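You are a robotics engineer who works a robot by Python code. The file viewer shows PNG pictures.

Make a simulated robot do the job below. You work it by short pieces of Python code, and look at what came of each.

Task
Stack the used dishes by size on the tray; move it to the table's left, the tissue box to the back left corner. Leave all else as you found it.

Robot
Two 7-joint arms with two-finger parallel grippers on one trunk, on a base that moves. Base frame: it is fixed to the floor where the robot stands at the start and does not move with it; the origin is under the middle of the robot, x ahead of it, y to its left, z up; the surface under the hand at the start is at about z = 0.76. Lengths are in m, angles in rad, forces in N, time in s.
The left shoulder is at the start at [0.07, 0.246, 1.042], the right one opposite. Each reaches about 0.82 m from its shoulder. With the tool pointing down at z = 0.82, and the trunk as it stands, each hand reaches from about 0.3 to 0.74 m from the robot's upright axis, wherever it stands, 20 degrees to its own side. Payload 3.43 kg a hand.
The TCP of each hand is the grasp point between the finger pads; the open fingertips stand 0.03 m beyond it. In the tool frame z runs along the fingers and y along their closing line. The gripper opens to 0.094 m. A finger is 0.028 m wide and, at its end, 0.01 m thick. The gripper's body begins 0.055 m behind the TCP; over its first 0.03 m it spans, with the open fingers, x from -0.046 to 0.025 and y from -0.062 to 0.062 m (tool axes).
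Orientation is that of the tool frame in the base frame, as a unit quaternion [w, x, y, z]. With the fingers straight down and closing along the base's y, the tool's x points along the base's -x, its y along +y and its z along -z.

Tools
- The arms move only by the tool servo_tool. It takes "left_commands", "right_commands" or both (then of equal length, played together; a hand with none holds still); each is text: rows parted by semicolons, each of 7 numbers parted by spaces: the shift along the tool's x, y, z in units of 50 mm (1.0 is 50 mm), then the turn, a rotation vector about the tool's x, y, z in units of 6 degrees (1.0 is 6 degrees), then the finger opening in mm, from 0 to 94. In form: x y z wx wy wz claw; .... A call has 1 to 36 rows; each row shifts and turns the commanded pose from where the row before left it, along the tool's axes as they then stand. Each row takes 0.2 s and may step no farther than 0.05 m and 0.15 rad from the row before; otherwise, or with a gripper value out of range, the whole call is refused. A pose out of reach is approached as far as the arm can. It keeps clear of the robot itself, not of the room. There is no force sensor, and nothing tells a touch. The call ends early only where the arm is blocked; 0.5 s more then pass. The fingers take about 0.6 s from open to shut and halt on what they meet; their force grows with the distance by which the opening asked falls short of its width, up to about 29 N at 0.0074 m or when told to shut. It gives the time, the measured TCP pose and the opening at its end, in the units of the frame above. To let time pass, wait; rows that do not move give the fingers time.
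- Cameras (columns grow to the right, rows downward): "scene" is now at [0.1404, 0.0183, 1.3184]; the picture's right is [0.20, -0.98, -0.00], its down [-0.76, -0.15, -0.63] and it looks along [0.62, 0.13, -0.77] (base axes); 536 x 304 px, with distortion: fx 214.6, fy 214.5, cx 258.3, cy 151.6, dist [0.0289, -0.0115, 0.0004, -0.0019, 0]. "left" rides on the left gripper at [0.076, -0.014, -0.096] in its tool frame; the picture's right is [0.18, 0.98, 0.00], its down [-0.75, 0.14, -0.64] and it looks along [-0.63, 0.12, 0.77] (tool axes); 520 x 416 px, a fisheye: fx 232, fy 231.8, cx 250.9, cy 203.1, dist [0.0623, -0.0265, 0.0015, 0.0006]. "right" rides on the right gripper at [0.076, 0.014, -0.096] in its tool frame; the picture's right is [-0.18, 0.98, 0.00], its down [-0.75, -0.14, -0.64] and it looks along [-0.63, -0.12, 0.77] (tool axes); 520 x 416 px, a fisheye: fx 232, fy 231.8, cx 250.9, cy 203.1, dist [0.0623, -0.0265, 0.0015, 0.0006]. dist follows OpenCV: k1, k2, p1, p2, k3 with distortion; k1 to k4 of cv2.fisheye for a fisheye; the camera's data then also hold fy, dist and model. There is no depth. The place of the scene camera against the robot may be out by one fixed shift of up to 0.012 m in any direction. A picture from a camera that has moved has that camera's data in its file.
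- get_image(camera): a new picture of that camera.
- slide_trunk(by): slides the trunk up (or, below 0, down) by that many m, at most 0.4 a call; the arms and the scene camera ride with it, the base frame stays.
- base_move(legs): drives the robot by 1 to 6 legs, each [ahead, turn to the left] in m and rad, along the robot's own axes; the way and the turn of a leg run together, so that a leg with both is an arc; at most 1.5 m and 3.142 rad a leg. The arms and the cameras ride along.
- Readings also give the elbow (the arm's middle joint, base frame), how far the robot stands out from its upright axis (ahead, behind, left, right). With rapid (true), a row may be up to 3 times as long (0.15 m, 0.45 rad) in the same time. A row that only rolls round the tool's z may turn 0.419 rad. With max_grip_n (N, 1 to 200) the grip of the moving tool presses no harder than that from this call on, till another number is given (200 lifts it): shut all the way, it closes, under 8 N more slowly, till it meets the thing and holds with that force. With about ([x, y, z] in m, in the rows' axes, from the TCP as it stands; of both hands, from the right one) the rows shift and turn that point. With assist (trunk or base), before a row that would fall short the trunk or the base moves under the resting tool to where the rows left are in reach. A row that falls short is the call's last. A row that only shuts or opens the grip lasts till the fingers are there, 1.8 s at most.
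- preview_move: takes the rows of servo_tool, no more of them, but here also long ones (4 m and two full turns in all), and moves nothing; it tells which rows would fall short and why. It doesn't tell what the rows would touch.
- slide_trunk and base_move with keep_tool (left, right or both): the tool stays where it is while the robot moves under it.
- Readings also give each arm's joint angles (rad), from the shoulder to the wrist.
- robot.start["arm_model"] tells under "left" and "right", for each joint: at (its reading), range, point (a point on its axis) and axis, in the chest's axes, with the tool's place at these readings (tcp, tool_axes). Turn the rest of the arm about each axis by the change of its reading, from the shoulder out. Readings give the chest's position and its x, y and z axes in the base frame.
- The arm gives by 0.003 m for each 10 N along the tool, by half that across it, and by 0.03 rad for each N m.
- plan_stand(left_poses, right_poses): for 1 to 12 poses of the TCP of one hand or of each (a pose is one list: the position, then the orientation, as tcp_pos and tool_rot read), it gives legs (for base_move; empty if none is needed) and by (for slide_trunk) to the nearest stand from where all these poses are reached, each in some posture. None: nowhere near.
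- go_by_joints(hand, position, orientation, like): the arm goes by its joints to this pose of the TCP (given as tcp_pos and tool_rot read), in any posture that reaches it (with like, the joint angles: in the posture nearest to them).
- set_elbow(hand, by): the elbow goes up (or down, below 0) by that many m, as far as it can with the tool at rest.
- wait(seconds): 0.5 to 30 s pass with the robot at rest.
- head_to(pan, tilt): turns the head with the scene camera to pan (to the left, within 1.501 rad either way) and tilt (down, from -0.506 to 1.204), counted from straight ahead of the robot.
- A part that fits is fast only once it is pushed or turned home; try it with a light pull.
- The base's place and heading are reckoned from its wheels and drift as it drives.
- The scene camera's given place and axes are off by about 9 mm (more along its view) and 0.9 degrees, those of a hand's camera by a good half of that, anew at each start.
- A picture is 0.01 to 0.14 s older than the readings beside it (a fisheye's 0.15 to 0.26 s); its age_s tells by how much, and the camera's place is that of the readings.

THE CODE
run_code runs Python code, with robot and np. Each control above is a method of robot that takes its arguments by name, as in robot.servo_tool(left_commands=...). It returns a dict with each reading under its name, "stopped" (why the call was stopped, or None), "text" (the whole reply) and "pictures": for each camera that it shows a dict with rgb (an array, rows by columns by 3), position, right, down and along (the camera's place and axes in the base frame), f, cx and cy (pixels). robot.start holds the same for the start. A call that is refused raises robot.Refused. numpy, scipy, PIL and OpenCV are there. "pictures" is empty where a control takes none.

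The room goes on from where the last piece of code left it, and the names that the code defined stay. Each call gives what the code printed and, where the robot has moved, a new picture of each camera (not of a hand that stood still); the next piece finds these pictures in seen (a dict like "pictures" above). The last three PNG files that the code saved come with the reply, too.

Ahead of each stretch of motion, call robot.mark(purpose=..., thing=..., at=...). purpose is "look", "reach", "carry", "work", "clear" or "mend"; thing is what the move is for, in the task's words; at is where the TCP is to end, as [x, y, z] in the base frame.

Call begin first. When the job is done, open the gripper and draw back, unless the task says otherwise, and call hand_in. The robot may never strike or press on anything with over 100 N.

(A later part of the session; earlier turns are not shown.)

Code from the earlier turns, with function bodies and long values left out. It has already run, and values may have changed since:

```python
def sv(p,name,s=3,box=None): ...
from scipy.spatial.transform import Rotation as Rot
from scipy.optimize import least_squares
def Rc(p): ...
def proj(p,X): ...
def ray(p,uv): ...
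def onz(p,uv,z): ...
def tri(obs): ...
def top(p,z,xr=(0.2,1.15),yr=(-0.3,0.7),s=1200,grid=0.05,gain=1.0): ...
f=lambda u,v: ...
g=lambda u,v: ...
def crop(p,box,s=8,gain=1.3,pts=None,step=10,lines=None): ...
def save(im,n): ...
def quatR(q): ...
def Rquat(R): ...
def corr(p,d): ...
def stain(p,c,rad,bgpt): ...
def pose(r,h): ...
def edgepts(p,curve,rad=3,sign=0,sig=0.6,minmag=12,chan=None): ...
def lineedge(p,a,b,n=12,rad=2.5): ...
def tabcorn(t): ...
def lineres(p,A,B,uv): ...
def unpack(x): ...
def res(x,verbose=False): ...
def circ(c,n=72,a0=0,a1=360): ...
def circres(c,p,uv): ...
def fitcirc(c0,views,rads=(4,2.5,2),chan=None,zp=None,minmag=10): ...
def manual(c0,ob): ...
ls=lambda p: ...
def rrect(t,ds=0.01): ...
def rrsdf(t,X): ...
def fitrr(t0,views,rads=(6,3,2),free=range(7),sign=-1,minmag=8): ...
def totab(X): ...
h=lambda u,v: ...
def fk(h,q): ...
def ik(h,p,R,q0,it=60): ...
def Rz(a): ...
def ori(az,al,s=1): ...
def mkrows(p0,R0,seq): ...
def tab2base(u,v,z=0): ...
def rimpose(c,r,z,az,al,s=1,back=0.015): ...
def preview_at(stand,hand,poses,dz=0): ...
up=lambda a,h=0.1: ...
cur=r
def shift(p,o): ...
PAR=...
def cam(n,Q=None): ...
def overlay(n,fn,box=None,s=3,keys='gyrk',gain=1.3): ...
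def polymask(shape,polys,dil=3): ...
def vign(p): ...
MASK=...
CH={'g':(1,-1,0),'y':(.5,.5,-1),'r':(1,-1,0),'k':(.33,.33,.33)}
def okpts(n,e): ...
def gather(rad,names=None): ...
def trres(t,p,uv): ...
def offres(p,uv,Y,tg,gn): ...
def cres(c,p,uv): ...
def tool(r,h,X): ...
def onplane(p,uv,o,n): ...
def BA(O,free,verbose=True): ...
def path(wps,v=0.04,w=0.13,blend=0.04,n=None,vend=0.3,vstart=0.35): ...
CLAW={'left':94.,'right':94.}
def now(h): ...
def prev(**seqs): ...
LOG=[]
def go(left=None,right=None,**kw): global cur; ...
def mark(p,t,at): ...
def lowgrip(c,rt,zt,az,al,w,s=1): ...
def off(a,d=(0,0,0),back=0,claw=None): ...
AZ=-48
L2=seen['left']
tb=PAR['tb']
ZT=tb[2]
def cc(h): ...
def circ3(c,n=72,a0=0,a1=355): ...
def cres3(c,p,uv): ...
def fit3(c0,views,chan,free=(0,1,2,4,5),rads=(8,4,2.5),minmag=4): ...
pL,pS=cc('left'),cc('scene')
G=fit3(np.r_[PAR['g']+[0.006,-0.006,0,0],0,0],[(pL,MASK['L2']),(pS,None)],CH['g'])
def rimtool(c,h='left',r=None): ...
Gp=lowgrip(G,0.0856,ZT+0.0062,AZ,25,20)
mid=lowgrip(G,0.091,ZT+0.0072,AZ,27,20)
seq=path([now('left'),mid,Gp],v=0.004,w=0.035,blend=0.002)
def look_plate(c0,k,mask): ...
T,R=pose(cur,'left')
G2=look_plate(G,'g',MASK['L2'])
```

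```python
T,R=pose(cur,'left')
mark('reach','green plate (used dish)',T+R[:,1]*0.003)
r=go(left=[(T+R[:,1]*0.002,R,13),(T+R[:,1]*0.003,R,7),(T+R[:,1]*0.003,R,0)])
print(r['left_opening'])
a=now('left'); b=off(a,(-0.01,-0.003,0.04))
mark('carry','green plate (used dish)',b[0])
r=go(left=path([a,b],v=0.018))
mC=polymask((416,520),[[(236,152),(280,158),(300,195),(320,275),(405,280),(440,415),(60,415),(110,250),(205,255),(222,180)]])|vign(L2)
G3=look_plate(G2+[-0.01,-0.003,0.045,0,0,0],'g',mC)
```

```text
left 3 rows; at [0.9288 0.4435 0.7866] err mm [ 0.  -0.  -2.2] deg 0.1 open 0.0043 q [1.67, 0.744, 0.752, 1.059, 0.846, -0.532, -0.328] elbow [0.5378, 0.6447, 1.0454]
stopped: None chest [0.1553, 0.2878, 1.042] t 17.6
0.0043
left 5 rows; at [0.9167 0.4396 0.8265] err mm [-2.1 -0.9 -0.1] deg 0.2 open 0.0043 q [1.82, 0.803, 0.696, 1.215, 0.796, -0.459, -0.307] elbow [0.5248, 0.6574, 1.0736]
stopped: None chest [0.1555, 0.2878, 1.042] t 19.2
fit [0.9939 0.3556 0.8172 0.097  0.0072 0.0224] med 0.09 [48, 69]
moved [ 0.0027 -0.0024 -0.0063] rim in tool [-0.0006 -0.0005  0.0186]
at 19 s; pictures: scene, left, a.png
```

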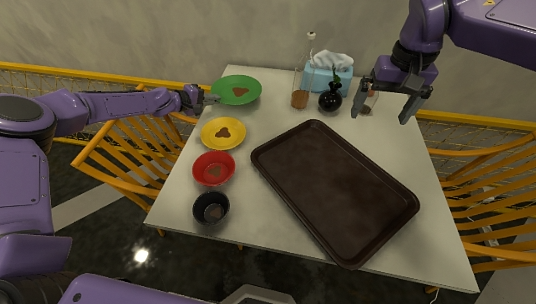

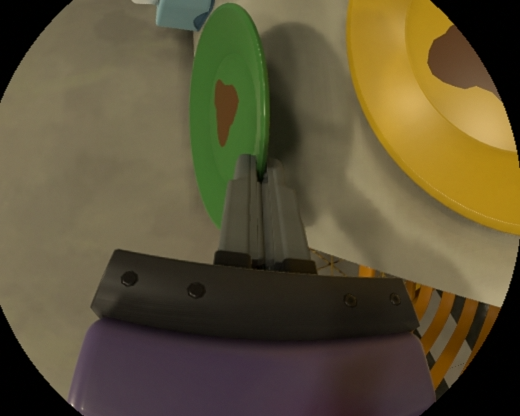

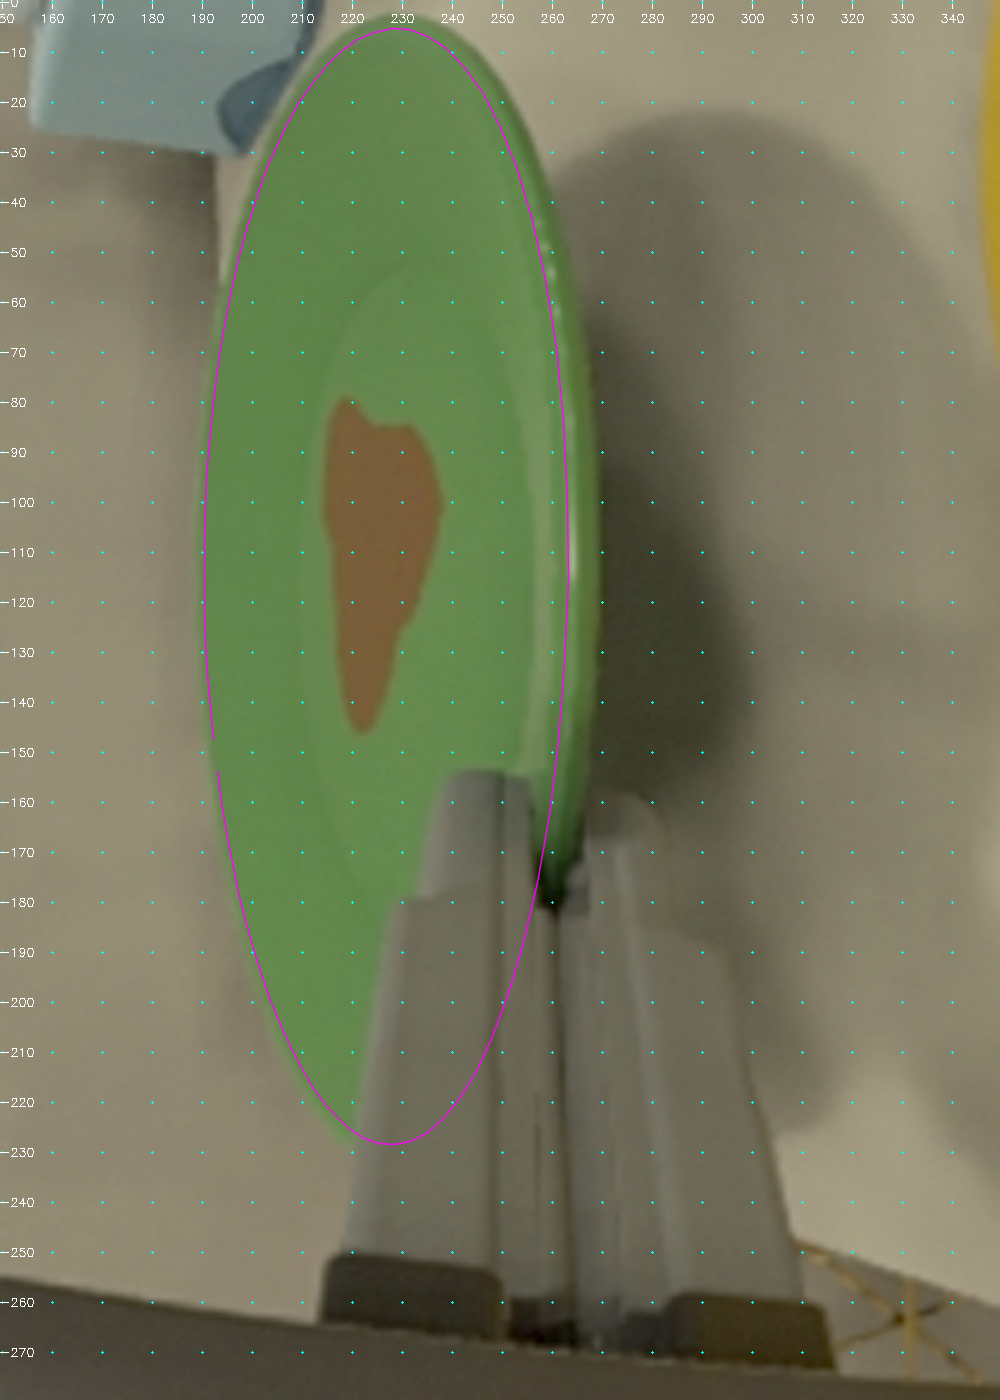

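```python
TR=PAR['tr']; AZT=np.degrees(TR[3])-90
def held(c,h='left'):
    T,R=pose(cur,h); n=Rot.from_rotvec([c[4],c[5],0]).as_matrix()[:,2]
    return R.T@(np.array(c[:3])-T),R.T@n
gc,gn=held(G3); print(gc,gn)
def placepose(hc,target,az,al,claw=0):
    R=ori(az,al); return np.array(target)-R@hc,R,claw
ZF=ZT+0.003
Gd=placepose(gc,[TR[0],TR[1],ZF+0.0172+0.005],AZT,28.5)
above=off(Gd,(0,0,0.035))
a=now('left')
via1=(np.array([0.86,0.43,0.865]),ori(-49,25),0); via2=(Gd[0]+[0.06,0.05,0.075],ori(AZT,27),0)
seq=path([a,via1,via2,above],v=0.034,blend=0.06)
print(len(seq)); prev(left=seq+[Gd])
q=np.array(cur['left_joint angles']); Cp=np.array(cur['chest position']); CR=np.array(cur['chest axes']).T
for p,R,c in seq:
    q,e=ik('left',CR.T@(p-Cp),CR.T@R,q); el=CR@fk('left',q)[2][3]+Cp; c_=p+R@gc
    print(p,'bottle gap %.3f'%(np.linalg.norm(c_[:2]-PAR['bt'][:2])-0.133),el,np.round(q,2))
```

```text
[-0.0011 -0.0394  0.1075] [-0.0114 -0.9162 -0.4005]
17
every row is in reach
[0.9072 0.438  0.833 ] bottle gap 0.112 [0.5191 0.6687 1.0791] [ 1.86  0.84  0.69  1.29  0.78 -0.42 -0.33]
[0.8882 0.4348 0.8459] bottle gap 0.107 [0.5071 0.6833 1.0907] [ 1.94  0.89  0.66  1.41  0.76 -0.36 -0.36]
[0.8616 0.426  0.8602] bottle gap 0.099 [0.4916 0.6994 1.102 ] [ 2.04  0.96  0.63  1.56  0.72 -0.28 -0.39]
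[0.836  0.409  0.8663] bottle gap 0.086 [0.4813 0.7101 1.104 ] [ 2.08  1.    0.63  1.69  0.7  -0.18 -0.44]
[0.811  0.3873 0.8677] bottle gap 0.073 [0.4752 0.7181 1.098 ] [ 2.06  1.05  0.7   1.8   0.68 -0.07 -0.52]
[0.786  0.3655 0.8691] bottle gap 0.064 [0.4708 0.7248 1.0876] [ 2.01  1.09  0.79  1.9   0.64  0.04 -0.58]
[0.7611 0.3438 0.8705] bottle gap 0.062 [0.4685 0.7292 1.0752] [ 1.92  1.12  0.91  1.99  0.57  0.16 -0.6 ]
[0.7361 0.322  0.8719] bottle gap 0.065 [0.4693 0.7299 1.0647] [ 1.83  1.13  1.02  2.07  0.48  0.27 -0.59]
[0.7111 0.3002 0.8733] bottle gap 0.074 [0.4734 0.7268 1.0577] [ 1.77  1.12  1.09  2.15  0.38  0.37 -0.55]
[0.6862 0.2785 0.8747] bottle gap 0.088 [0.4804 0.7203 1.0532] [ 1.72  1.09  1.15  2.21  0.29  0.48 -0.51]
[0.6612 0.2567 0.8761] bottle gap 0.107 [0.4901 0.7103 1.0503] [ 1.69  1.05  1.18  2.27  0.21  0.58 -0.48]
[0.6363 0.235  0.8772] bottle gap 0.128 [0.5021 0.6965 1.0481] [ 1.66  0.98  1.21  2.31  0.15  0.69 -0.45]
[0.612  0.2141 0.8735] bottle gap 0.152 [0.5155 0.6785 1.0439] [ 1.63  0.91  1.23  2.34  0.07  0.8  -0.42]
[0.5887 0.1944 0.8635] bottle gap 0.175 [0.5292 0.6563 1.0362] [ 1.59  0.82  1.23  2.35 -0.02  0.91 -0.39]
[0.5705 0.1792 0.8518] bottle gap 0.194 [0.5393 0.6358 1.0275] [ 1.55  0.74  1.23  2.35 -0.09  1.   -0.37]
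[0.558  0.1688 0.8435] bottle gap 0.208 [0.5454 0.6205 1.0211] [ 1.53  0.68  1.23  2.34 -0.13  1.06 -0.37]
[0.5512 0.1631 0.8389] bottle gap 0.215 [0.5484 0.6119 1.0176] [ 1.51  0.65  1.22  2.34 -0.16  1.1  -0.36]
at 19 s; pictures: scene
```

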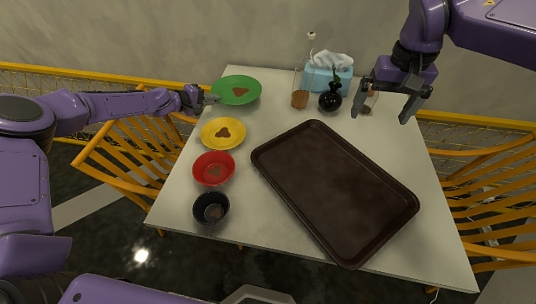

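```python
mark('carry','green plate (used dish)',Gd[0])
r=go(left=seq)
T,R=pose(cur,'left'); n=R@gn
G4=look_plate(np.r_[T+R@gc,0.097,-n[1],n[0]],'g',mC)
print(held(G4))
```

```text
left 17 rows; at [0.5516 0.1643 0.8418] err mm [0.4 1.2 2.9] deg 0.4 open 0.0043 q [1.559, 0.649, 1.197, 2.347, -0.14, 1.08, -0.332] elbow [0.5503, 0.6095, 1.0264]
stopped: None chest [0.156, 0.2871, 1.0388] t 23.1
fit [0.6132 0.0715 0.8246 0.097  0.066  0.0644] med 0.25 [49, 68]
moved [-0.0027  0.0003 -0.0002] rim in tool [0.0015 0.0003 0.017 ]
(array([ 0.001 , -0.0383,  0.106 ]), array([-0.0127, -0.9172, -0.3983]))
at 23 s; pictures: scene, left, a.png
```

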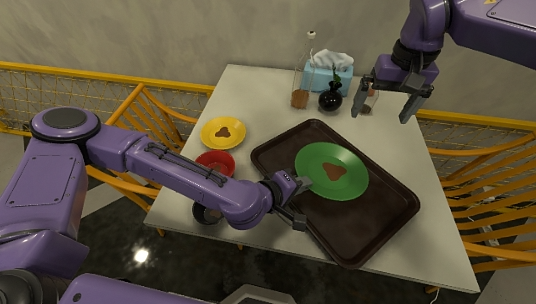

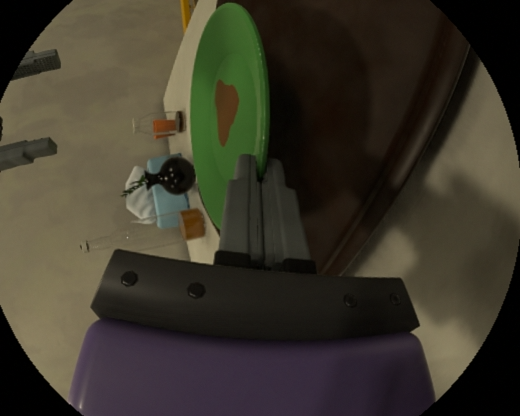

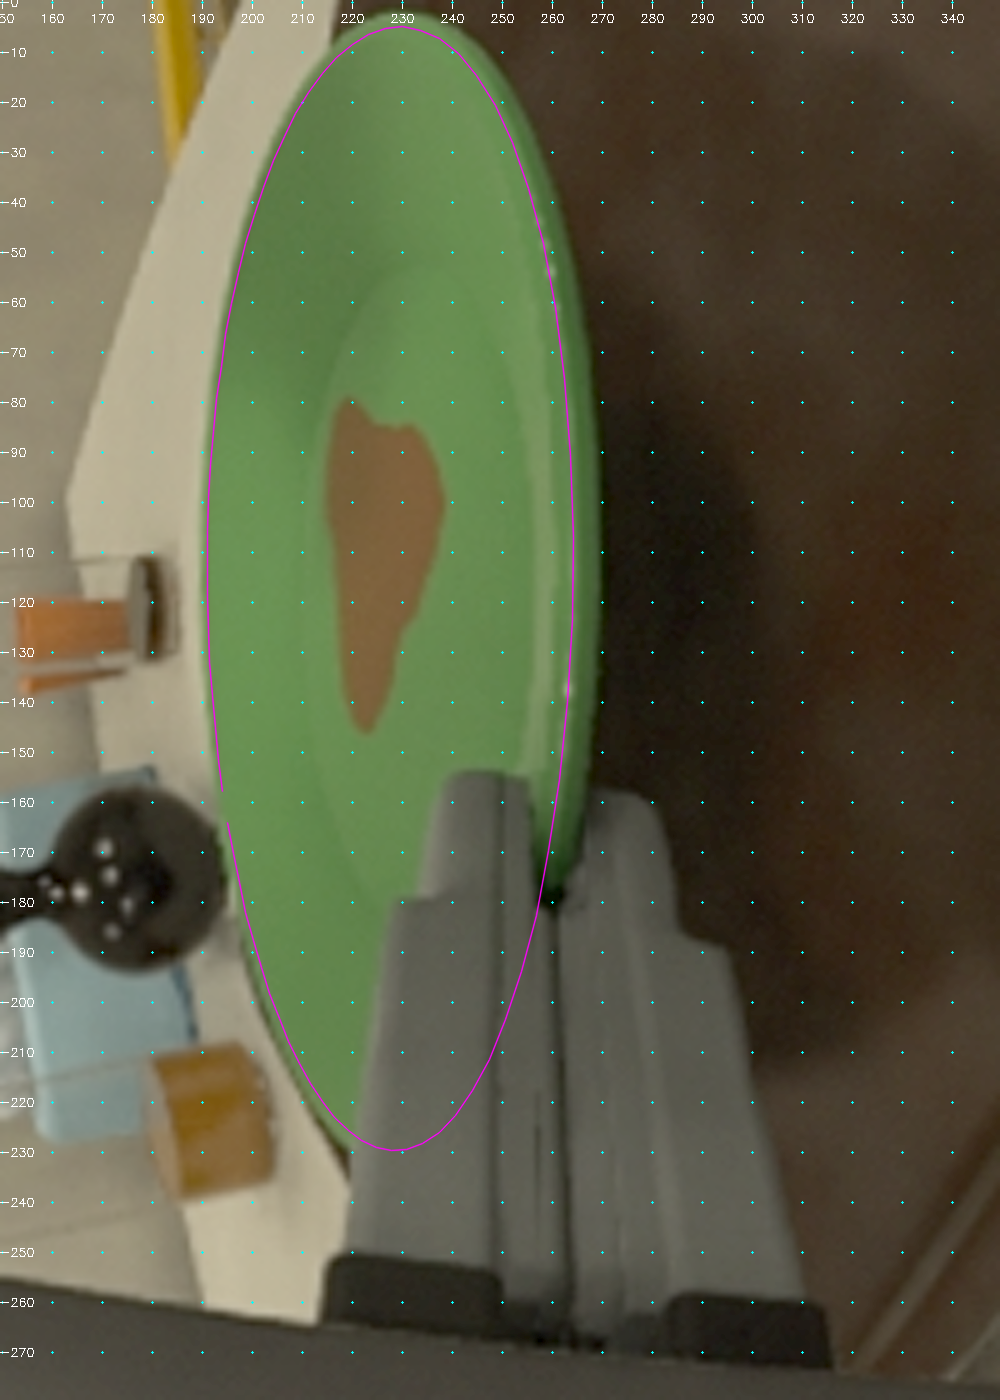

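```python
EST={'left':(pose(cur,'left')[0]-np.array([-0.0005,0.0005,0.002]),pose(cur,'left')[1]),'right':pose(cur,'right')}
def now(h): return (EST[h][0].copy(),EST[h][1].copy(),CLAW[h])
def prev(**seqs):
    print(robot.preview_move(**{h+'_commands':mkrows(*EST[h],s) for h,s in seqs.items()})['text'])
def go(left=None,right=None,gain=0.25,**kw):
    global cur
    seqs={h:s for h,s in(('left',left),('right',right)) if s is not None}
    r=robot.servo_tool(**{h+'_commands':mkrows(*EST[h],s) for h,s in seqs.items()},**kw); cur=r; LOG.append(r)
    for h,s in seqs.items():
        CLAW[h]=s[-1][2]; T,R=pose(r,h); e=T-s[-1][0]; w=Rot.from_matrix(s[-1][1].T@R).as_rotvec()
        k=1 if (r['stopped'] or np.linalg.norm(e)>0.008) else gain
        EST[h]=(s[-1][0]+k*e,s[-1][1]@Rot.from_rotvec(k*w).as_matrix())
        print(h,len(s),'rows; at',T,'err mm',np.round(e*1000,1),'deg %.1f'%np.degrees(np.linalg.norm(w)),'open',r[h+'_opening'],'q',r[h+'_joint angles'],'elbow',r[h+'_elbow'])
    print('stopped:',r['stopped'],'chest',r['chest position'],'t',r['clock'])
    if r['stopped']: raise RuntimeError('stopped')
    return r
gc,gn=held(G4); gc=(gc+held(G3)[0]*0+np.array([-0.0011,-0.0394,0.1075]))/2
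Gd=placepose(gc,[TR[0],TR[1],ZF+0.0172+0.005],AZT,28.5)
low=off(Gd,(0,0,-0.007))
rel=lowgrip(TR[:2],0.0865,ZF+0.008,AZT,28.5,13)
print(Gd[0],rel[0])
mark('carry','green plate (used dish)',low[0])
go(left=path([now('left'),low],v=0.014,vend=0.2))
Yp=lowgrip(PAR['y'],0.0652,ZT+0.007,-52,30,20)
Ypre=lowgrip(PAR['y'],0.092,ZT+0.018,-52,30,20)
out=off(rel,back=0.028)
mark('clear','green plate (used dish)',out[0])
m=((low[0]+rel[0])/2,rel[1],8)
go(left=[m,rel,rel]+path([rel,out],v=0.014,vend=0.8))
```

```text
[0.5526 0.163  0.804 ] [0.5543 0.1605 0.7928]
left 6 rows; at [0.5533 0.1622 0.7976] err mm [ 0.7 -0.8  0.6] deg 0.8 open 0.0043 q [1.429, 0.625, 1.155, 2.269, -0.323, 1.07, -0.284] elbow [0.546, 0.6051, 0.995]
stopped: None chest [0.1546, 0.2874, 1.042] t 24.7
left 7 rows; at [0.54   0.1811 0.8072] err mm [-0.4  0.3  1. ] deg 0.2 open 0.0131 q [1.461, 0.682, 1.134, 2.356, -0.319, 1.1, -0.3] elbow [0.5418, 0.6221, 1.001]
stopped: None chest [0.1547, 0.2873, 1.042] t 26.6
at 27 s; pictures: scene, left
```

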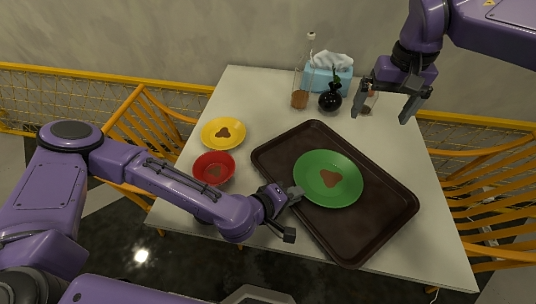

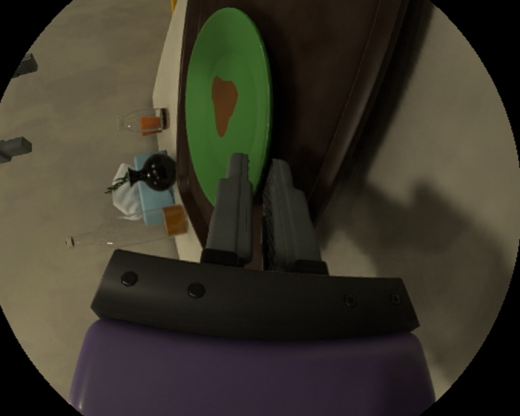

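```python
def cc(h):
    p=corr(seen[h],PAR[h])
    if h!='scene':
        T,R=pose(cur,h); Te,Re=EST[h]; M=Re@R.T
        p['position']=Te+M@(p['position']-T)
        for k in('right','down','along'): p[k]=M@p[k]
    return p
def fresh():
    for h in('scene','left','right'): seen[h]=robot.get_image(camera=h)['pictures'][h]
def rimtool(c,h='left'):
    X=(circ3(c,720)-EST[h][0])@EST[h][1]; return X[np.argmin(X[:,2])]
def look_plate(c0,k,mask,free=(0,1,2,4,5),scene=True):
    fresh(); pL,pS=cc('left'),cc('scene')
    c=fit3(c0,[(pL,mask)]+([(pS,None)] if scene else []),CH[k],free); print('moved',c[:3]-c0[:3],'rim in tool',rimtool(c))
    save(crop(pL,(130,0,370,280),5,1.6,lines=[proj(pL,circ3(c))]),'a.png'); return c
def held(c,h='left'):
    T,R=EST[h]; n=Rot.from_rotvec([c[4],c[5],0]).as_matrix()[:,2]
    return R.T@(np.array(c[:3])-T),R.T@n
GT=look_plate(np.r_[TR[:2],ZF+0.0172,0.097,0,0],'g',MASK['L2'])
a=now('left')
seq=path([a,(a[0]+[0.0,0.04,0.065],ori(-54,30),16),(np.array([0.665,0.47,0.87]),ori(-52,30),20),off(Ypre,(0,0,0.008),back=0.03),Ypre],v=0.042,blend=0.05)
print(len(seq)); prev(left=seq+[Yp])
for p,R,c in seq: print(p,'tip',p+R@[0,c/2000+.008,0.03],'body',p+R@[0.025,0.048,-0.055])
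```

```text
fit [ 0.6167  0.0691  0.7817  0.097   0.006  -0.0006] med 0.19 [54, 72]
moved [ 0.0007 -0.0013 -0.0006] rim in tool [0.0002 0.003  0.0454]
14
left hand would fall short: row 3, 4, 5, 6, 7 (row 3: joint 4 at its end (1 is at the shoulder); short by 0.015 m and 0.0 rad; another posture of the arm reaches the last pose; with assist the robot looks for a place from which the rows are in reach)
[0.5403 0.1881 0.8182] tip [0.5513 0.1724 0.7908] body [0.4792 0.2325 0.8025]
[0.5403 0.2026 0.8416] tip [0.5511 0.1874 0.8136] body [0.4787 0.2465 0.8267]
[0.5456 0.2276 0.865 ] tip [0.5562 0.213  0.8362] body [0.4834 0.2709 0.8508]
[0.5599 0.2601 0.8712] tip [0.5705 0.2457 0.8421] body [0.4974 0.303  0.8571]
[0.5775 0.2953 0.871 ] tip [0.5881 0.2811 0.8416] body [0.5148 0.3379 0.8569]
[0.5952 0.3305 0.8708] tip [0.6057 0.3165 0.8412] body [0.5322 0.3728 0.8567]
[0.6128 0.3657 0.8706] tip [0.6233 0.3518 0.8407] body [0.5496 0.4077 0.8565]
[0.6304 0.4009 0.8704] tip [0.6409 0.3872 0.8403] body [0.567  0.4426 0.8563]
[0.648  0.4361 0.8702] tip [0.6585 0.4226 0.8398] body [0.5844 0.4775 0.8561]
[0.6676 0.467  0.8641] tip [0.6781 0.4536 0.8335] body [0.6039 0.5082 0.8501]
[0.6916 0.4883 0.845 ] tip [0.7021 0.4749 0.8144] body [0.6278 0.5294 0.8309]
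[0.7112 0.4973 0.8254] tip [0.7217 0.4839 0.7948] body [0.6474 0.5383 0.8114]
[0.7219 0.4884 0.8113] tip [0.7324 0.475  0.7807] body [0.6581 0.5295 0.7972]
[0.7274 0.4814 0.8034] tip [0.7378 0.468  0.7728] body [0.6636 0.5225 0.7894]
at 27 s; pictures: scene, a.png
```

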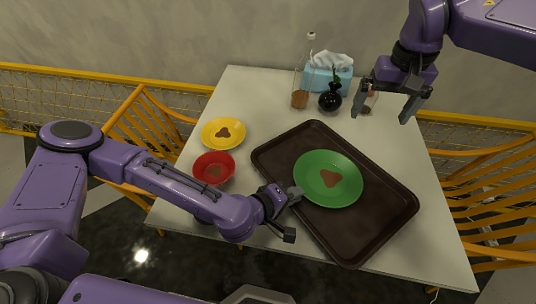

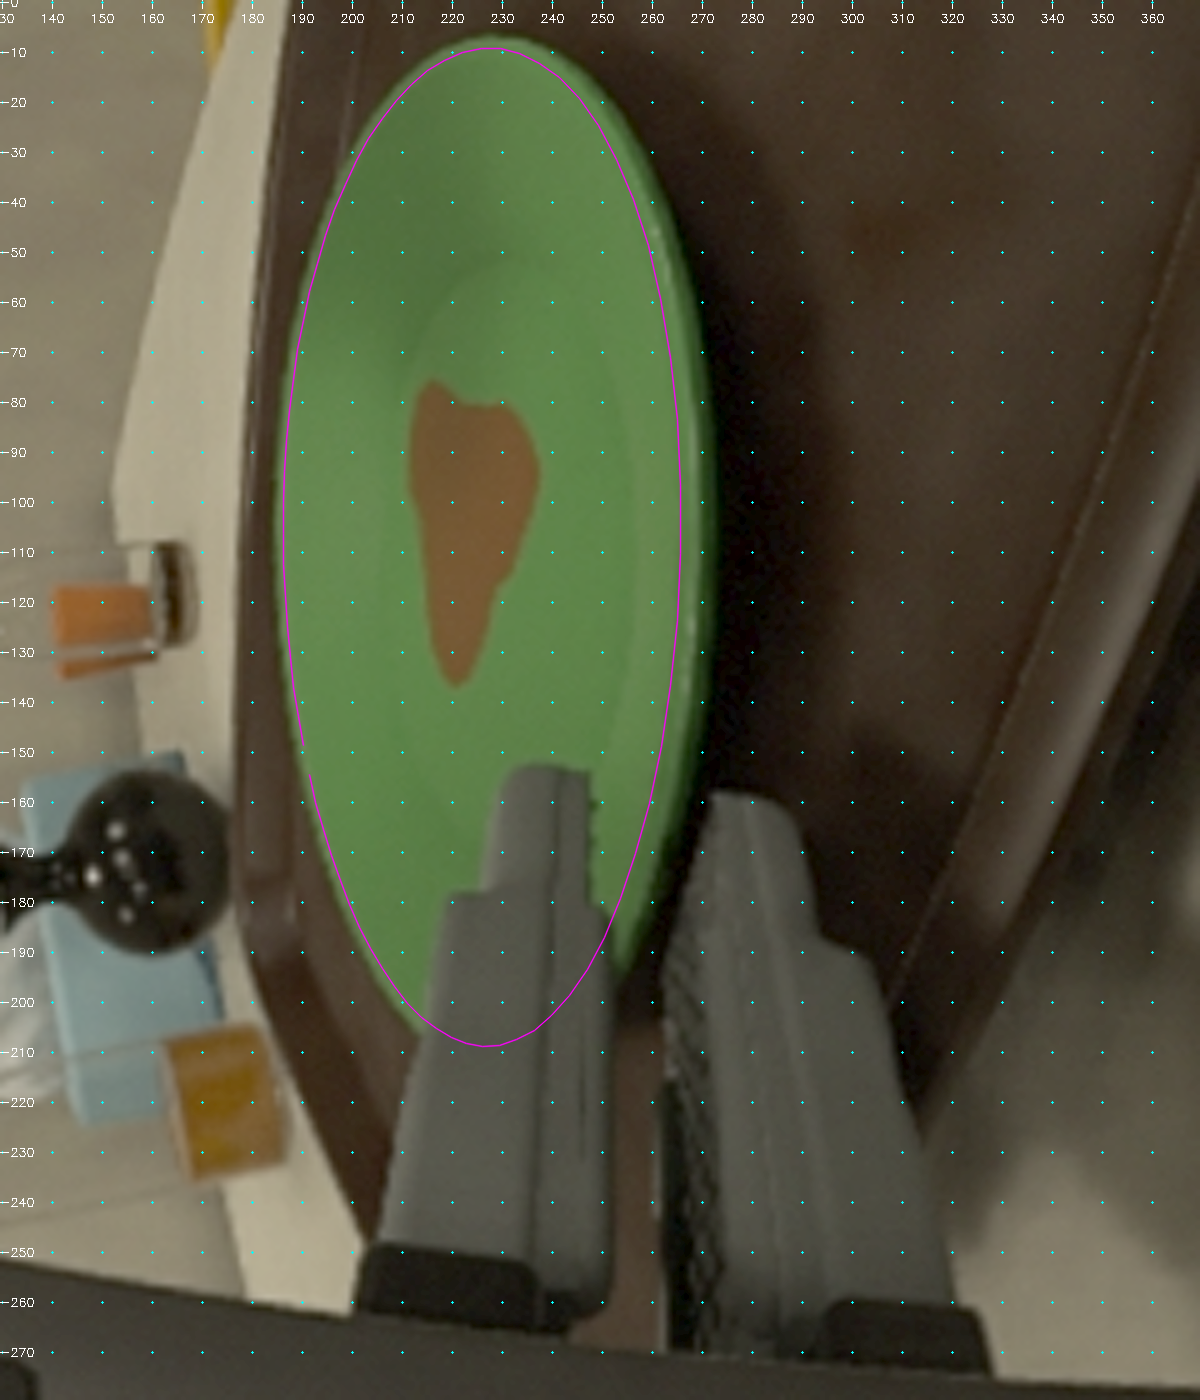

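```python
seq=path([a,(a[0]+[0.012,0.022,0.05],ori(-54,31),16),(np.array([0.65,0.33,0.87]),ori(-53,32),20),(np.array([0.70,0.485,0.86]),ori(-52,30),20),off(Ypre,(0,0,0.004),back=0.02),Ypre],v=0.042,blend=0.05)
t=robot.preview_move(left_commands=mkrows(*EST['left'],seq+[Yp]))['text']; print(len(seq),t)
tips=np.array([p+R@[0,c/2000+.008,0.03] for p,R,c in seq]); print(tips)
if t.startswith('every'):
    mark('reach','yellow plate (used dish)',Yp[0]); go(left=seq)
    Y=look_plate(np.r_[PAR['y'],0,0],'y',MASK['L2'])
```

```text
13 every row is in reach
[[0.5543 0.1711 0.7919]
 [0.5611 0.1846 0.8153]
 [0.5807 0.2128 0.8294]
 [0.606  0.2463 0.8324]
 [0.6313 0.2799 0.8355]
 [0.6536 0.315  0.8371]
 [0.6709 0.3525 0.8366]
 [0.6842 0.3921 0.8343]
 [0.6973 0.4318 0.8318]
 [0.7107 0.4673 0.8245]
 [0.7224 0.4788 0.799 ]
 [0.7318 0.4757 0.7808]
 [0.7378 0.468  0.7728]]
left 13 rows; at [0.725  0.4834 0.8029] err mm [-2.4  2.  -0.5] deg 0.4 open 0.0194 q [2.124, 1.531, 0.585, 1.998, 2.262, 0.25, -2.649] elbow [0.3708, 0.7871, 1.0313]
stopped: None chest [0.1552, 0.2881, 1.0405] t 29.7
fit [0.7986 0.392  0.7802 0.0763 0.0071 0.0131] med 0.23 [57, 72]
moved [ 0.002  -0.0008  0.0002] rim in tool [-0.0007 -0.0003  0.0447]
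at 30 s; pictures: scene, left, a.png
```

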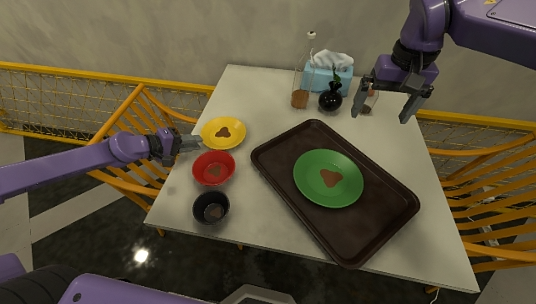

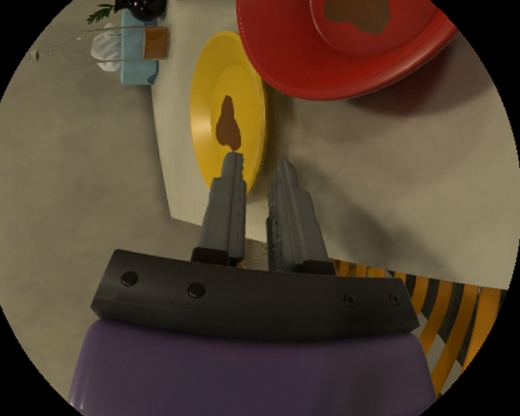

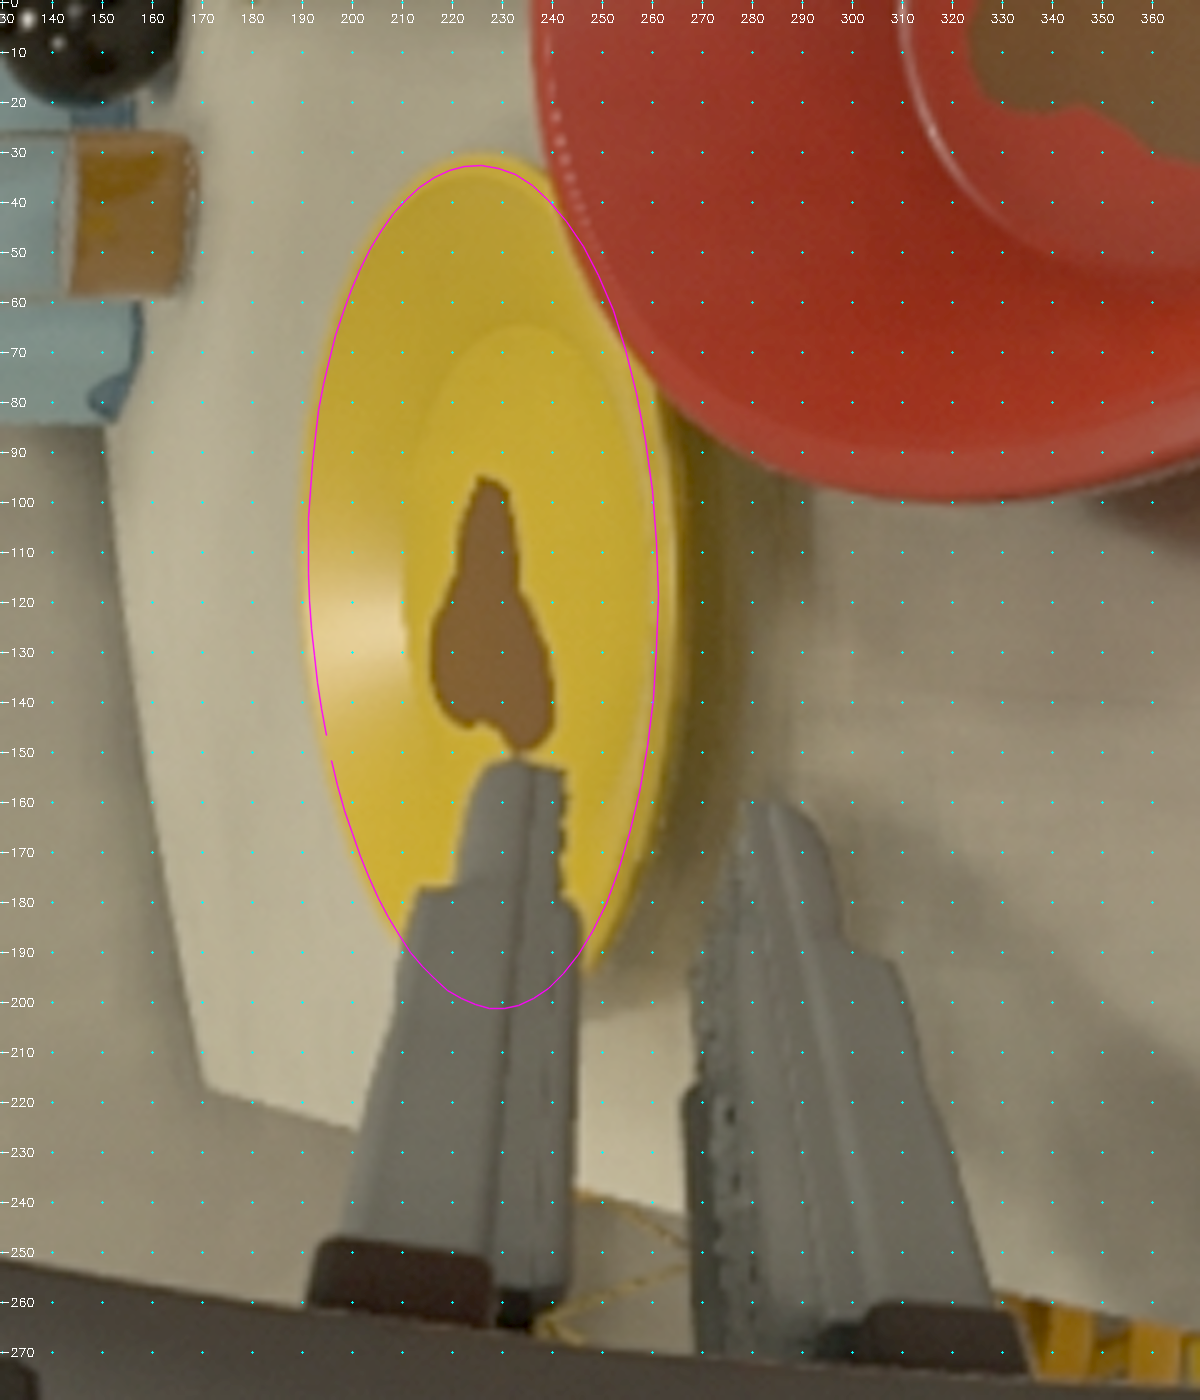

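```python
Yp=lowgrip(Y,0.0648,ZT+0.0066,-52,30,20); mid=lowgrip(Y,0.078,ZT+0.0095,-52,30,20)
mark('reach','yellow plate (used dish)',Yp[0])
go(left=path([now('left'),mid,Yp],v=0.011,blend=0.006))
Y2=look_plate(Y,'y',MASK['L2'])
if rimtool(Y2)[2]<0.0195:
    T,R,_=now('left')
    go(left=[(T+R[:,1]*0.002,R,13),(T+R[:,1]*0.003,R,7),(T+R[:,1]*0.003,R,0)])
    a=now('left'); b=off(a,(0.0,-0.01,0.05))
    mark('carry','yellow plate (used dish)',b[0])
    go(left=path([a,b],v=0.022))
    Y3=look_plate(Y2+[0,-0.01,0.052,0,0,0],'y',mC)
```

```text
left 6 rows; at [0.745  0.4614 0.7924] err mm [-1.1  2.2  0.4] deg 0.5 open 0.0194 q [1.799, 1.398, 0.869, 1.927, 2.449, 0.166, -2.742] elbow [0.409, 0.7737, 1.0394]
stopped: None chest [0.1554, 0.2879, 1.0418] t 31.3
fit [0.8004 0.3898 0.7793 0.0763 0.0092 0.0132] med 0.13 [56, 69]
moved [ 0.0018 -0.0021 -0.0009] rim in tool [0.0005 0.0039 0.0166]
left 3 rows; at [0.7453 0.4611 0.7901] err mm [0.4 0.1 0.6] deg 0.3 open 0.0046 q [1.789, 1.398, 0.874, 1.923, 2.452, 0.168, -2.747] elbow [0.409, 0.7737, 1.0394]
stopped: None chest [0.1553, 0.287, 1.042] t 32.6
left 5 rows; at [0.7446 0.451  0.8392] err mm [-0.4  0.  -0.5] deg 0.2 open 0.0046 q [1.997, 1.436, 0.799, 2.0, 1.963, 0.253, -2.246] elbow [0.3934, 0.7792, 1.0472]
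stopped: None chest [0.1554, 0.2881, 1.0423] t 34.0
fit [ 0.8038  0.3769  0.8318  0.0763 -0.0199 -0.0042] med 0.10 [55, 70]
moved [ 0.0034 -0.003   0.0005] rim in tool [-0.0002 -0.0013  0.0205]
at 34 s; pictures: scene, left, a.png
```

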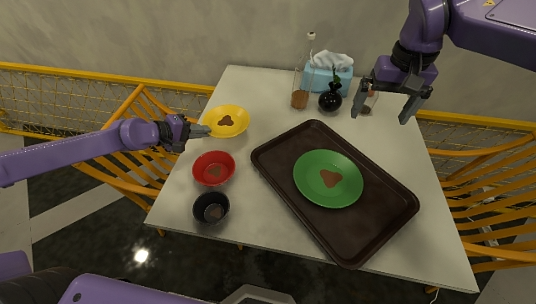

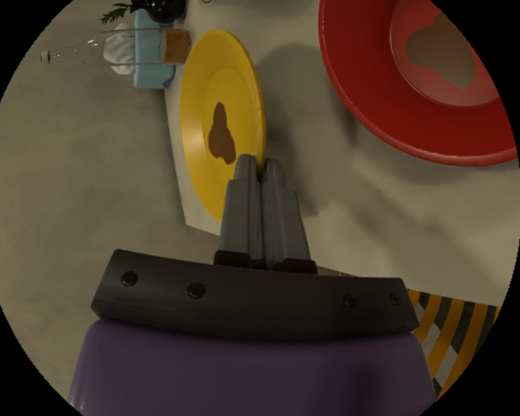

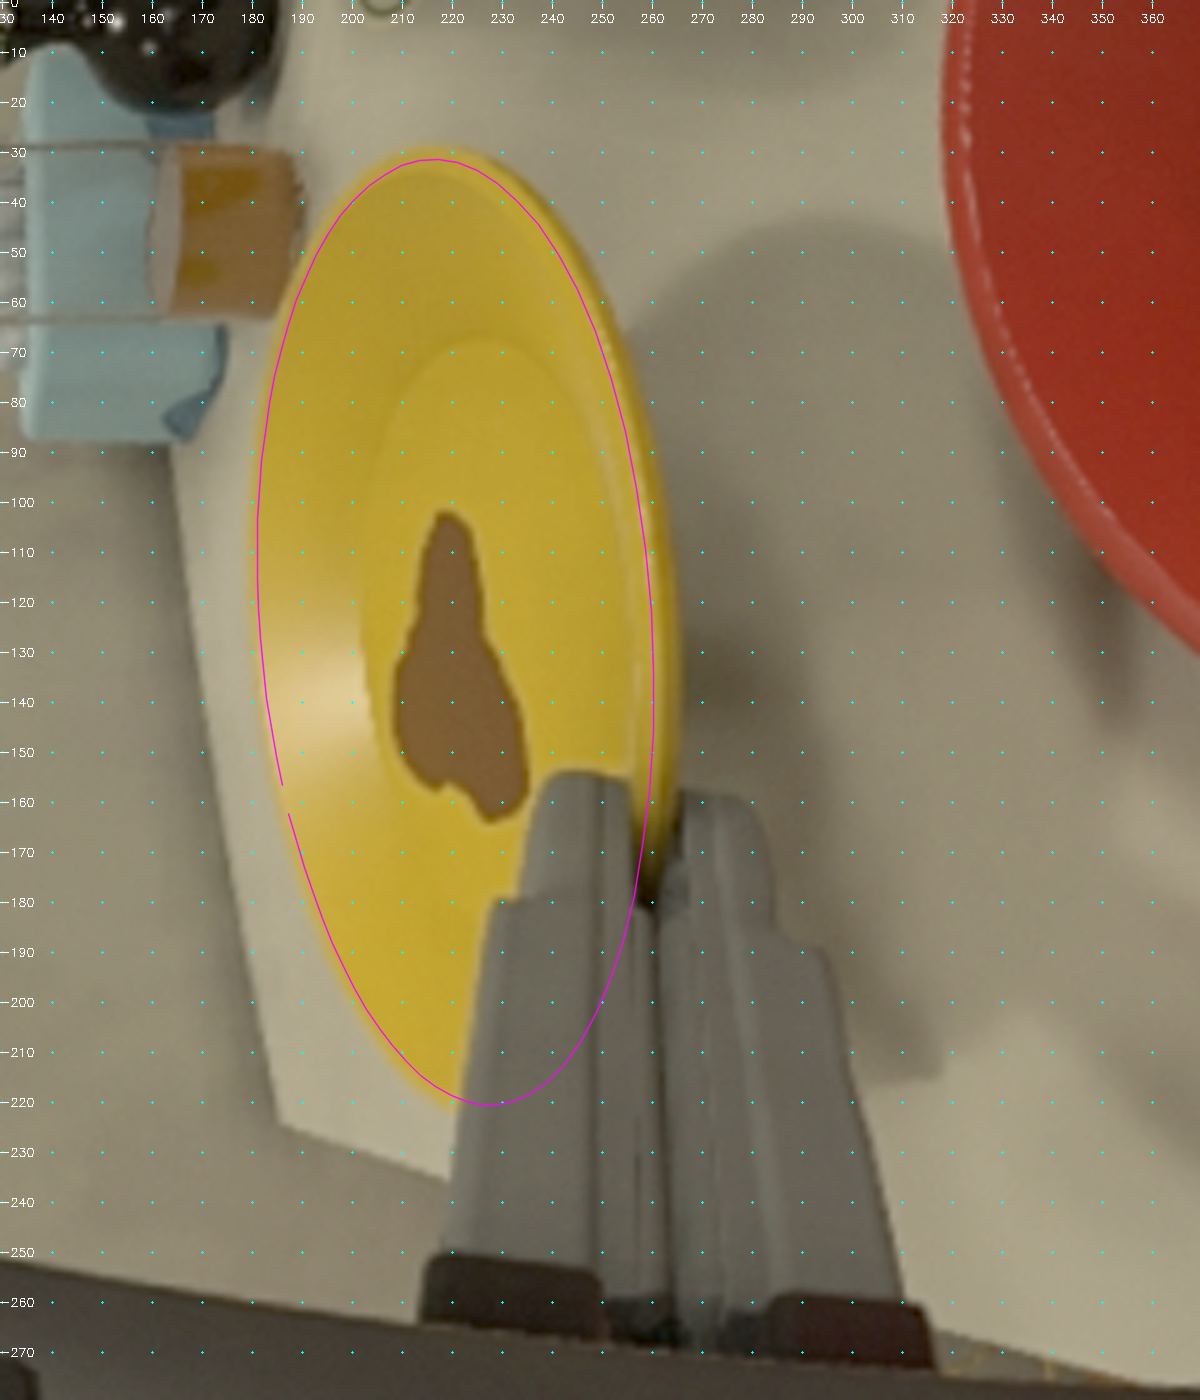

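```python
yc,yn=held(Y3); print(yc,yn)
Yd=placepose(yc,[GT[0],GT[1],0.7858+0.0026],AZT,34)
above=off(Yd,(0,0,0.028))
a=now('left')
seq=path([a,(np.array([0.715,0.39,0.868]),ori(-53,32),0),(Yd[0]+[0.045,0.055,0.06],ori(AZT,33),0),above],v=0.034,blend=0.06)
t=robot.preview_move(left_commands=mkrows(*EST['left'],seq+[Yd]))['text']; print(len(seq),t)
def simq(h,seq):
    q=np.array(cur[h+'_joint angles']); Cp=np.array(cur['chest position']); CR=np.array(cur['chest axes']).T
    for p,R,c in seq:
        q,e=ik(h,CR.T@(p-Cp),CR.T@R,q); print(p,CR@fk(h,q)[2][3]+Cp,np.round(q,2),'%.4f'%e)
simq('left',seq)
if t.startswith('every'):
    mark('carry','yellow plate (used dish)',Yd[0]); go(left=seq)
    T,R=EST['left']; n=R@yn
    Y4=look_plate(np.r_[T+R@yc,0.0763,-n[1],n[0]],'y',mC); print(held(Y4))
```

```text
[-0.0005 -0.0408  0.0858] [-0.0096 -0.856  -0.5169]
14 every row is in reach
[0.7404 0.4419 0.8438] [0.3997 0.7773 1.0524] [ 2.05  1.42  0.76  2.02  1.85  0.25 -2.11] 0.0002
[0.7315 0.4236 0.8523] [0.4053 0.7741 1.0611] [ 2.13  1.39  0.69  2.07  1.63  0.24 -1.85] 0.0001
[0.7182 0.3973 0.8623] [0.4154 0.7676 1.0734] [ 2.19  1.33  0.66  2.14  1.32  0.25 -1.47] 0.0001
[0.7038 0.3704 0.8669] [0.4268 0.7604 1.0772] [ 2.13  1.29  0.73  2.19  1.01  0.3  -1.15] 0.0000
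[0.6885 0.3431 0.8667] [0.4403 0.7519 1.0743] [ 2.02  1.24  0.85  2.23  0.76  0.37 -0.92] 0.0000
[0.673  0.3157 0.8659] [0.4562 0.7405 1.0714] [ 1.92  1.18  0.95  2.27  0.58  0.45 -0.76] 0.0000
[0.6575 0.2883 0.8651] [0.4738 0.7254 1.0693] [ 1.85  1.11  1.03  2.29  0.45  0.54 -0.64] 0.0000
[0.642  0.2609 0.8643] [0.4923 0.7066 1.0677] [ 1.8   1.02  1.08  2.31  0.35  0.64 -0.56] 0.0000
[0.6265 0.2335 0.8635] [0.5104 0.6842 1.0664] [ 1.76  0.93  1.13  2.31  0.28  0.73 -0.5 ] 0.0000
[0.6104 0.2073 0.86  ] [0.527  0.6589 1.0636] [ 1.72  0.82  1.16  2.3   0.21  0.82 -0.45] 0.0000
[0.5932 0.1832 0.8515] [0.5411 0.6319 1.0577] [ 1.68  0.72  1.18  2.29  0.15  0.91 -0.41] 0.0000
[0.5787 0.1652 0.8416] [0.5503 0.6091 1.0509] [ 1.65  0.64  1.18  2.27  0.09  0.98 -0.38] 0.0000
[0.5687 0.153  0.8345] [0.5555 0.5928 1.0458] [ 1.63  0.58  1.19  2.25  0.06  1.03 -0.36] 0.0000
[0.5633 0.1463 0.8306] [0.5579 0.5838 1.043 ] [ 1.62  0.55  1.19  2.24  0.04  1.05 -0.36] 0.0002
left 14 rows; at [0.5631 0.146  0.8304] err mm [-0.2 -0.3 -0.2] deg 0.4 open 0.0045 q [1.614, 0.548, 1.18, 2.241, 0.028, 1.047, -0.353] elbow [0.5544, 0.5831, 1.044]
stopped: None chest [0.1559, 0.2877, 1.044] t 37.4
fit [0.6164 0.0689 0.8164 0.0763 0.0265 0.0329] med 0.13 [55, 70]
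moved [-0.0002 -0.      0.0001] rim in tool [ 0.0005 -0.0007  0.0208]
(array([-0.0003, -0.0407,  0.0857]), array([-0.0134, -0.8511, -0.5248]))
at 37 s; pictures: scene, left, a.png
```

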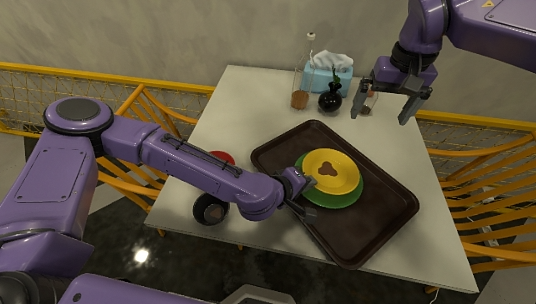

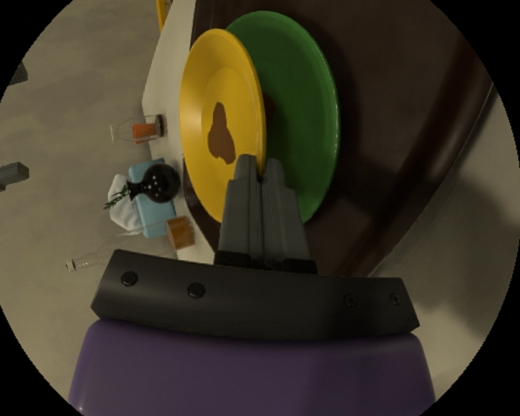

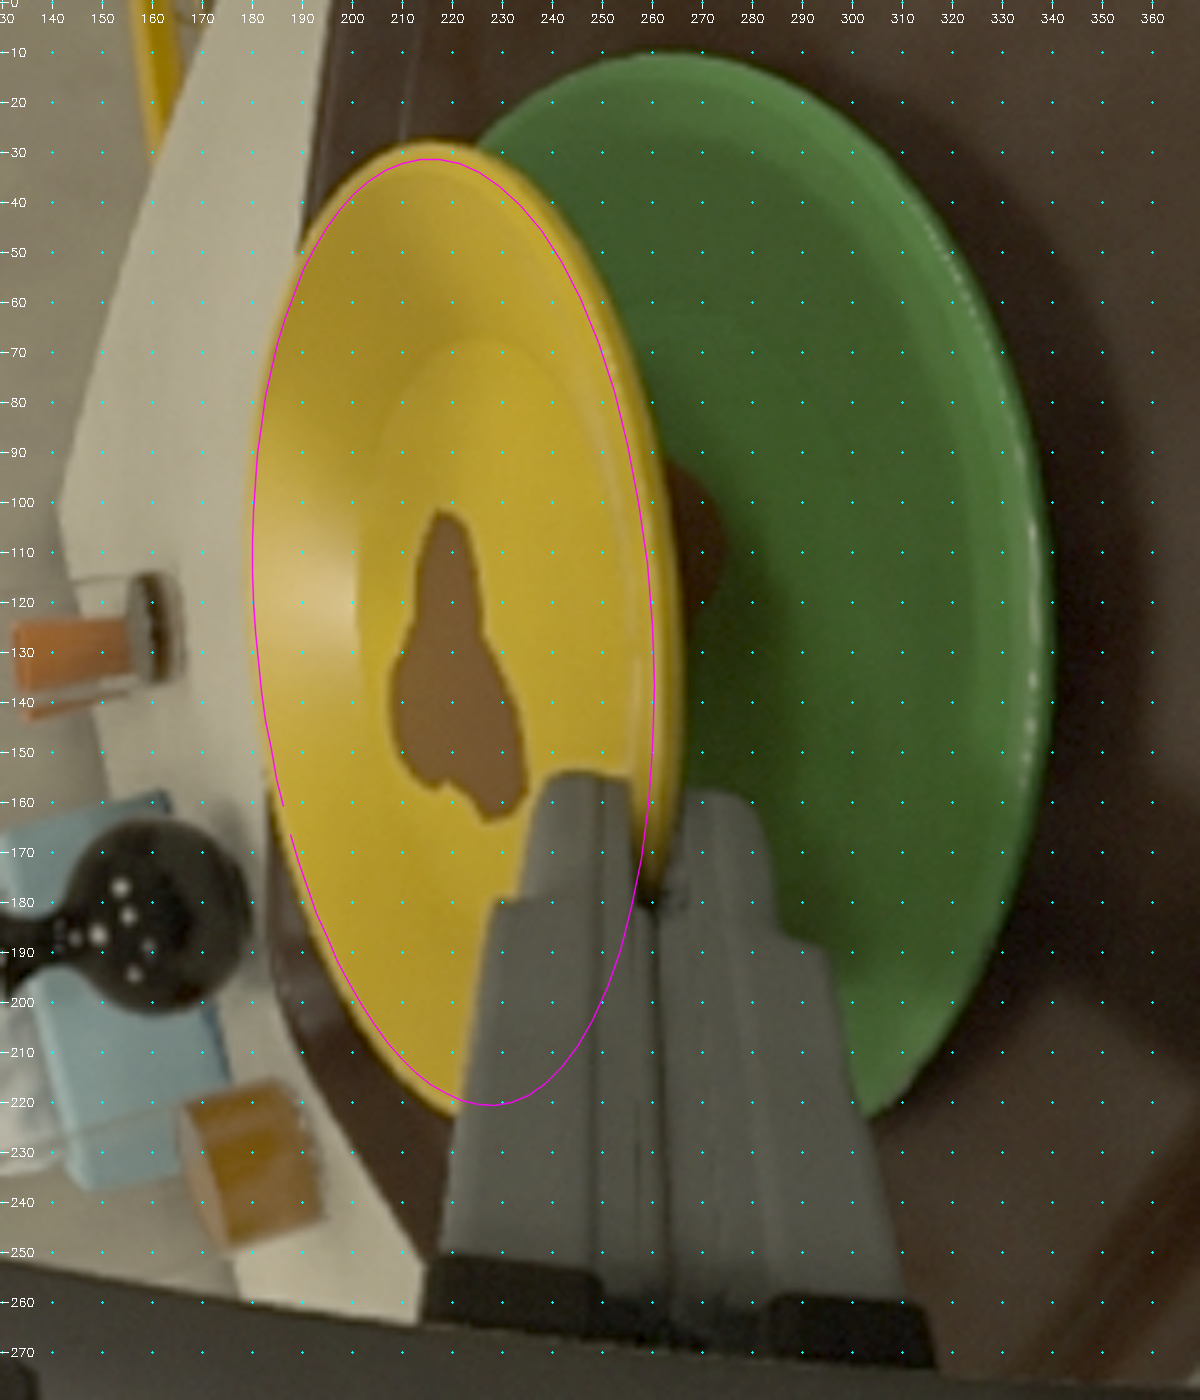

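```python
low=off(Yd,(0,0,-0.0018))
mark('carry','yellow plate (used dish)',low[0])
go(left=path([now('left'),low],v=0.012,vend=0.2))
R=low[1]; rel=(low[0]-R[:,1]*0.0028,R,11); out=off(rel,back=0.03,claw=13)
mark('clear','yellow plate (used dish)',out[0])
go(left=[(low[0]-R[:,1]*0.0012,R,8),rel,rel]+path([rel,out],v=0.012,vend=0.8))
YT=look_plate(np.r_[GT[:2],0.7858,0.0763,0,0],'y',MASK['L2'])
GT2=fit3(GT,[(cc('scene'),None)],CH['g'],(0,1),(3,2))
```

```text
left 6 rows; at [0.5625 0.1477 0.8017] err mm [-0.8  1.4  0.9] deg 0.6 open 0.0045 q [1.546, 0.539, 1.15, 2.206, -0.07, 1.038, -0.323] elbow [0.5551, 0.5809, 1.0233]
stopped: None chest [0.1556, 0.2877, 1.0408] t 39.0
left 7 rows; at [0.5492 0.1669 0.8192] err mm [-0.9  1.4 -0.7] deg 0.3 open 0.0123 q [1.595, 0.606, 1.148, 2.314, -0.045, 1.07, -0.339] elbow [0.5539, 0.6021, 1.0365]
stopped: None chest [0.1557, 0.2875, 1.0407] t 41.2
fit [0.6108 0.0782 0.7888 0.0763 0.0232 0.0093] med 0.15 [59, 69]
moved [-0.0059  0.0091  0.003 ] rim in tool [-0.0014  0.0071  0.0415]
fit [ 0.6132  0.0762  0.7817  0.097   0.006  -0.0006] med 0.30 [65]
at 41 s; pictures: scene, left, a.png
```

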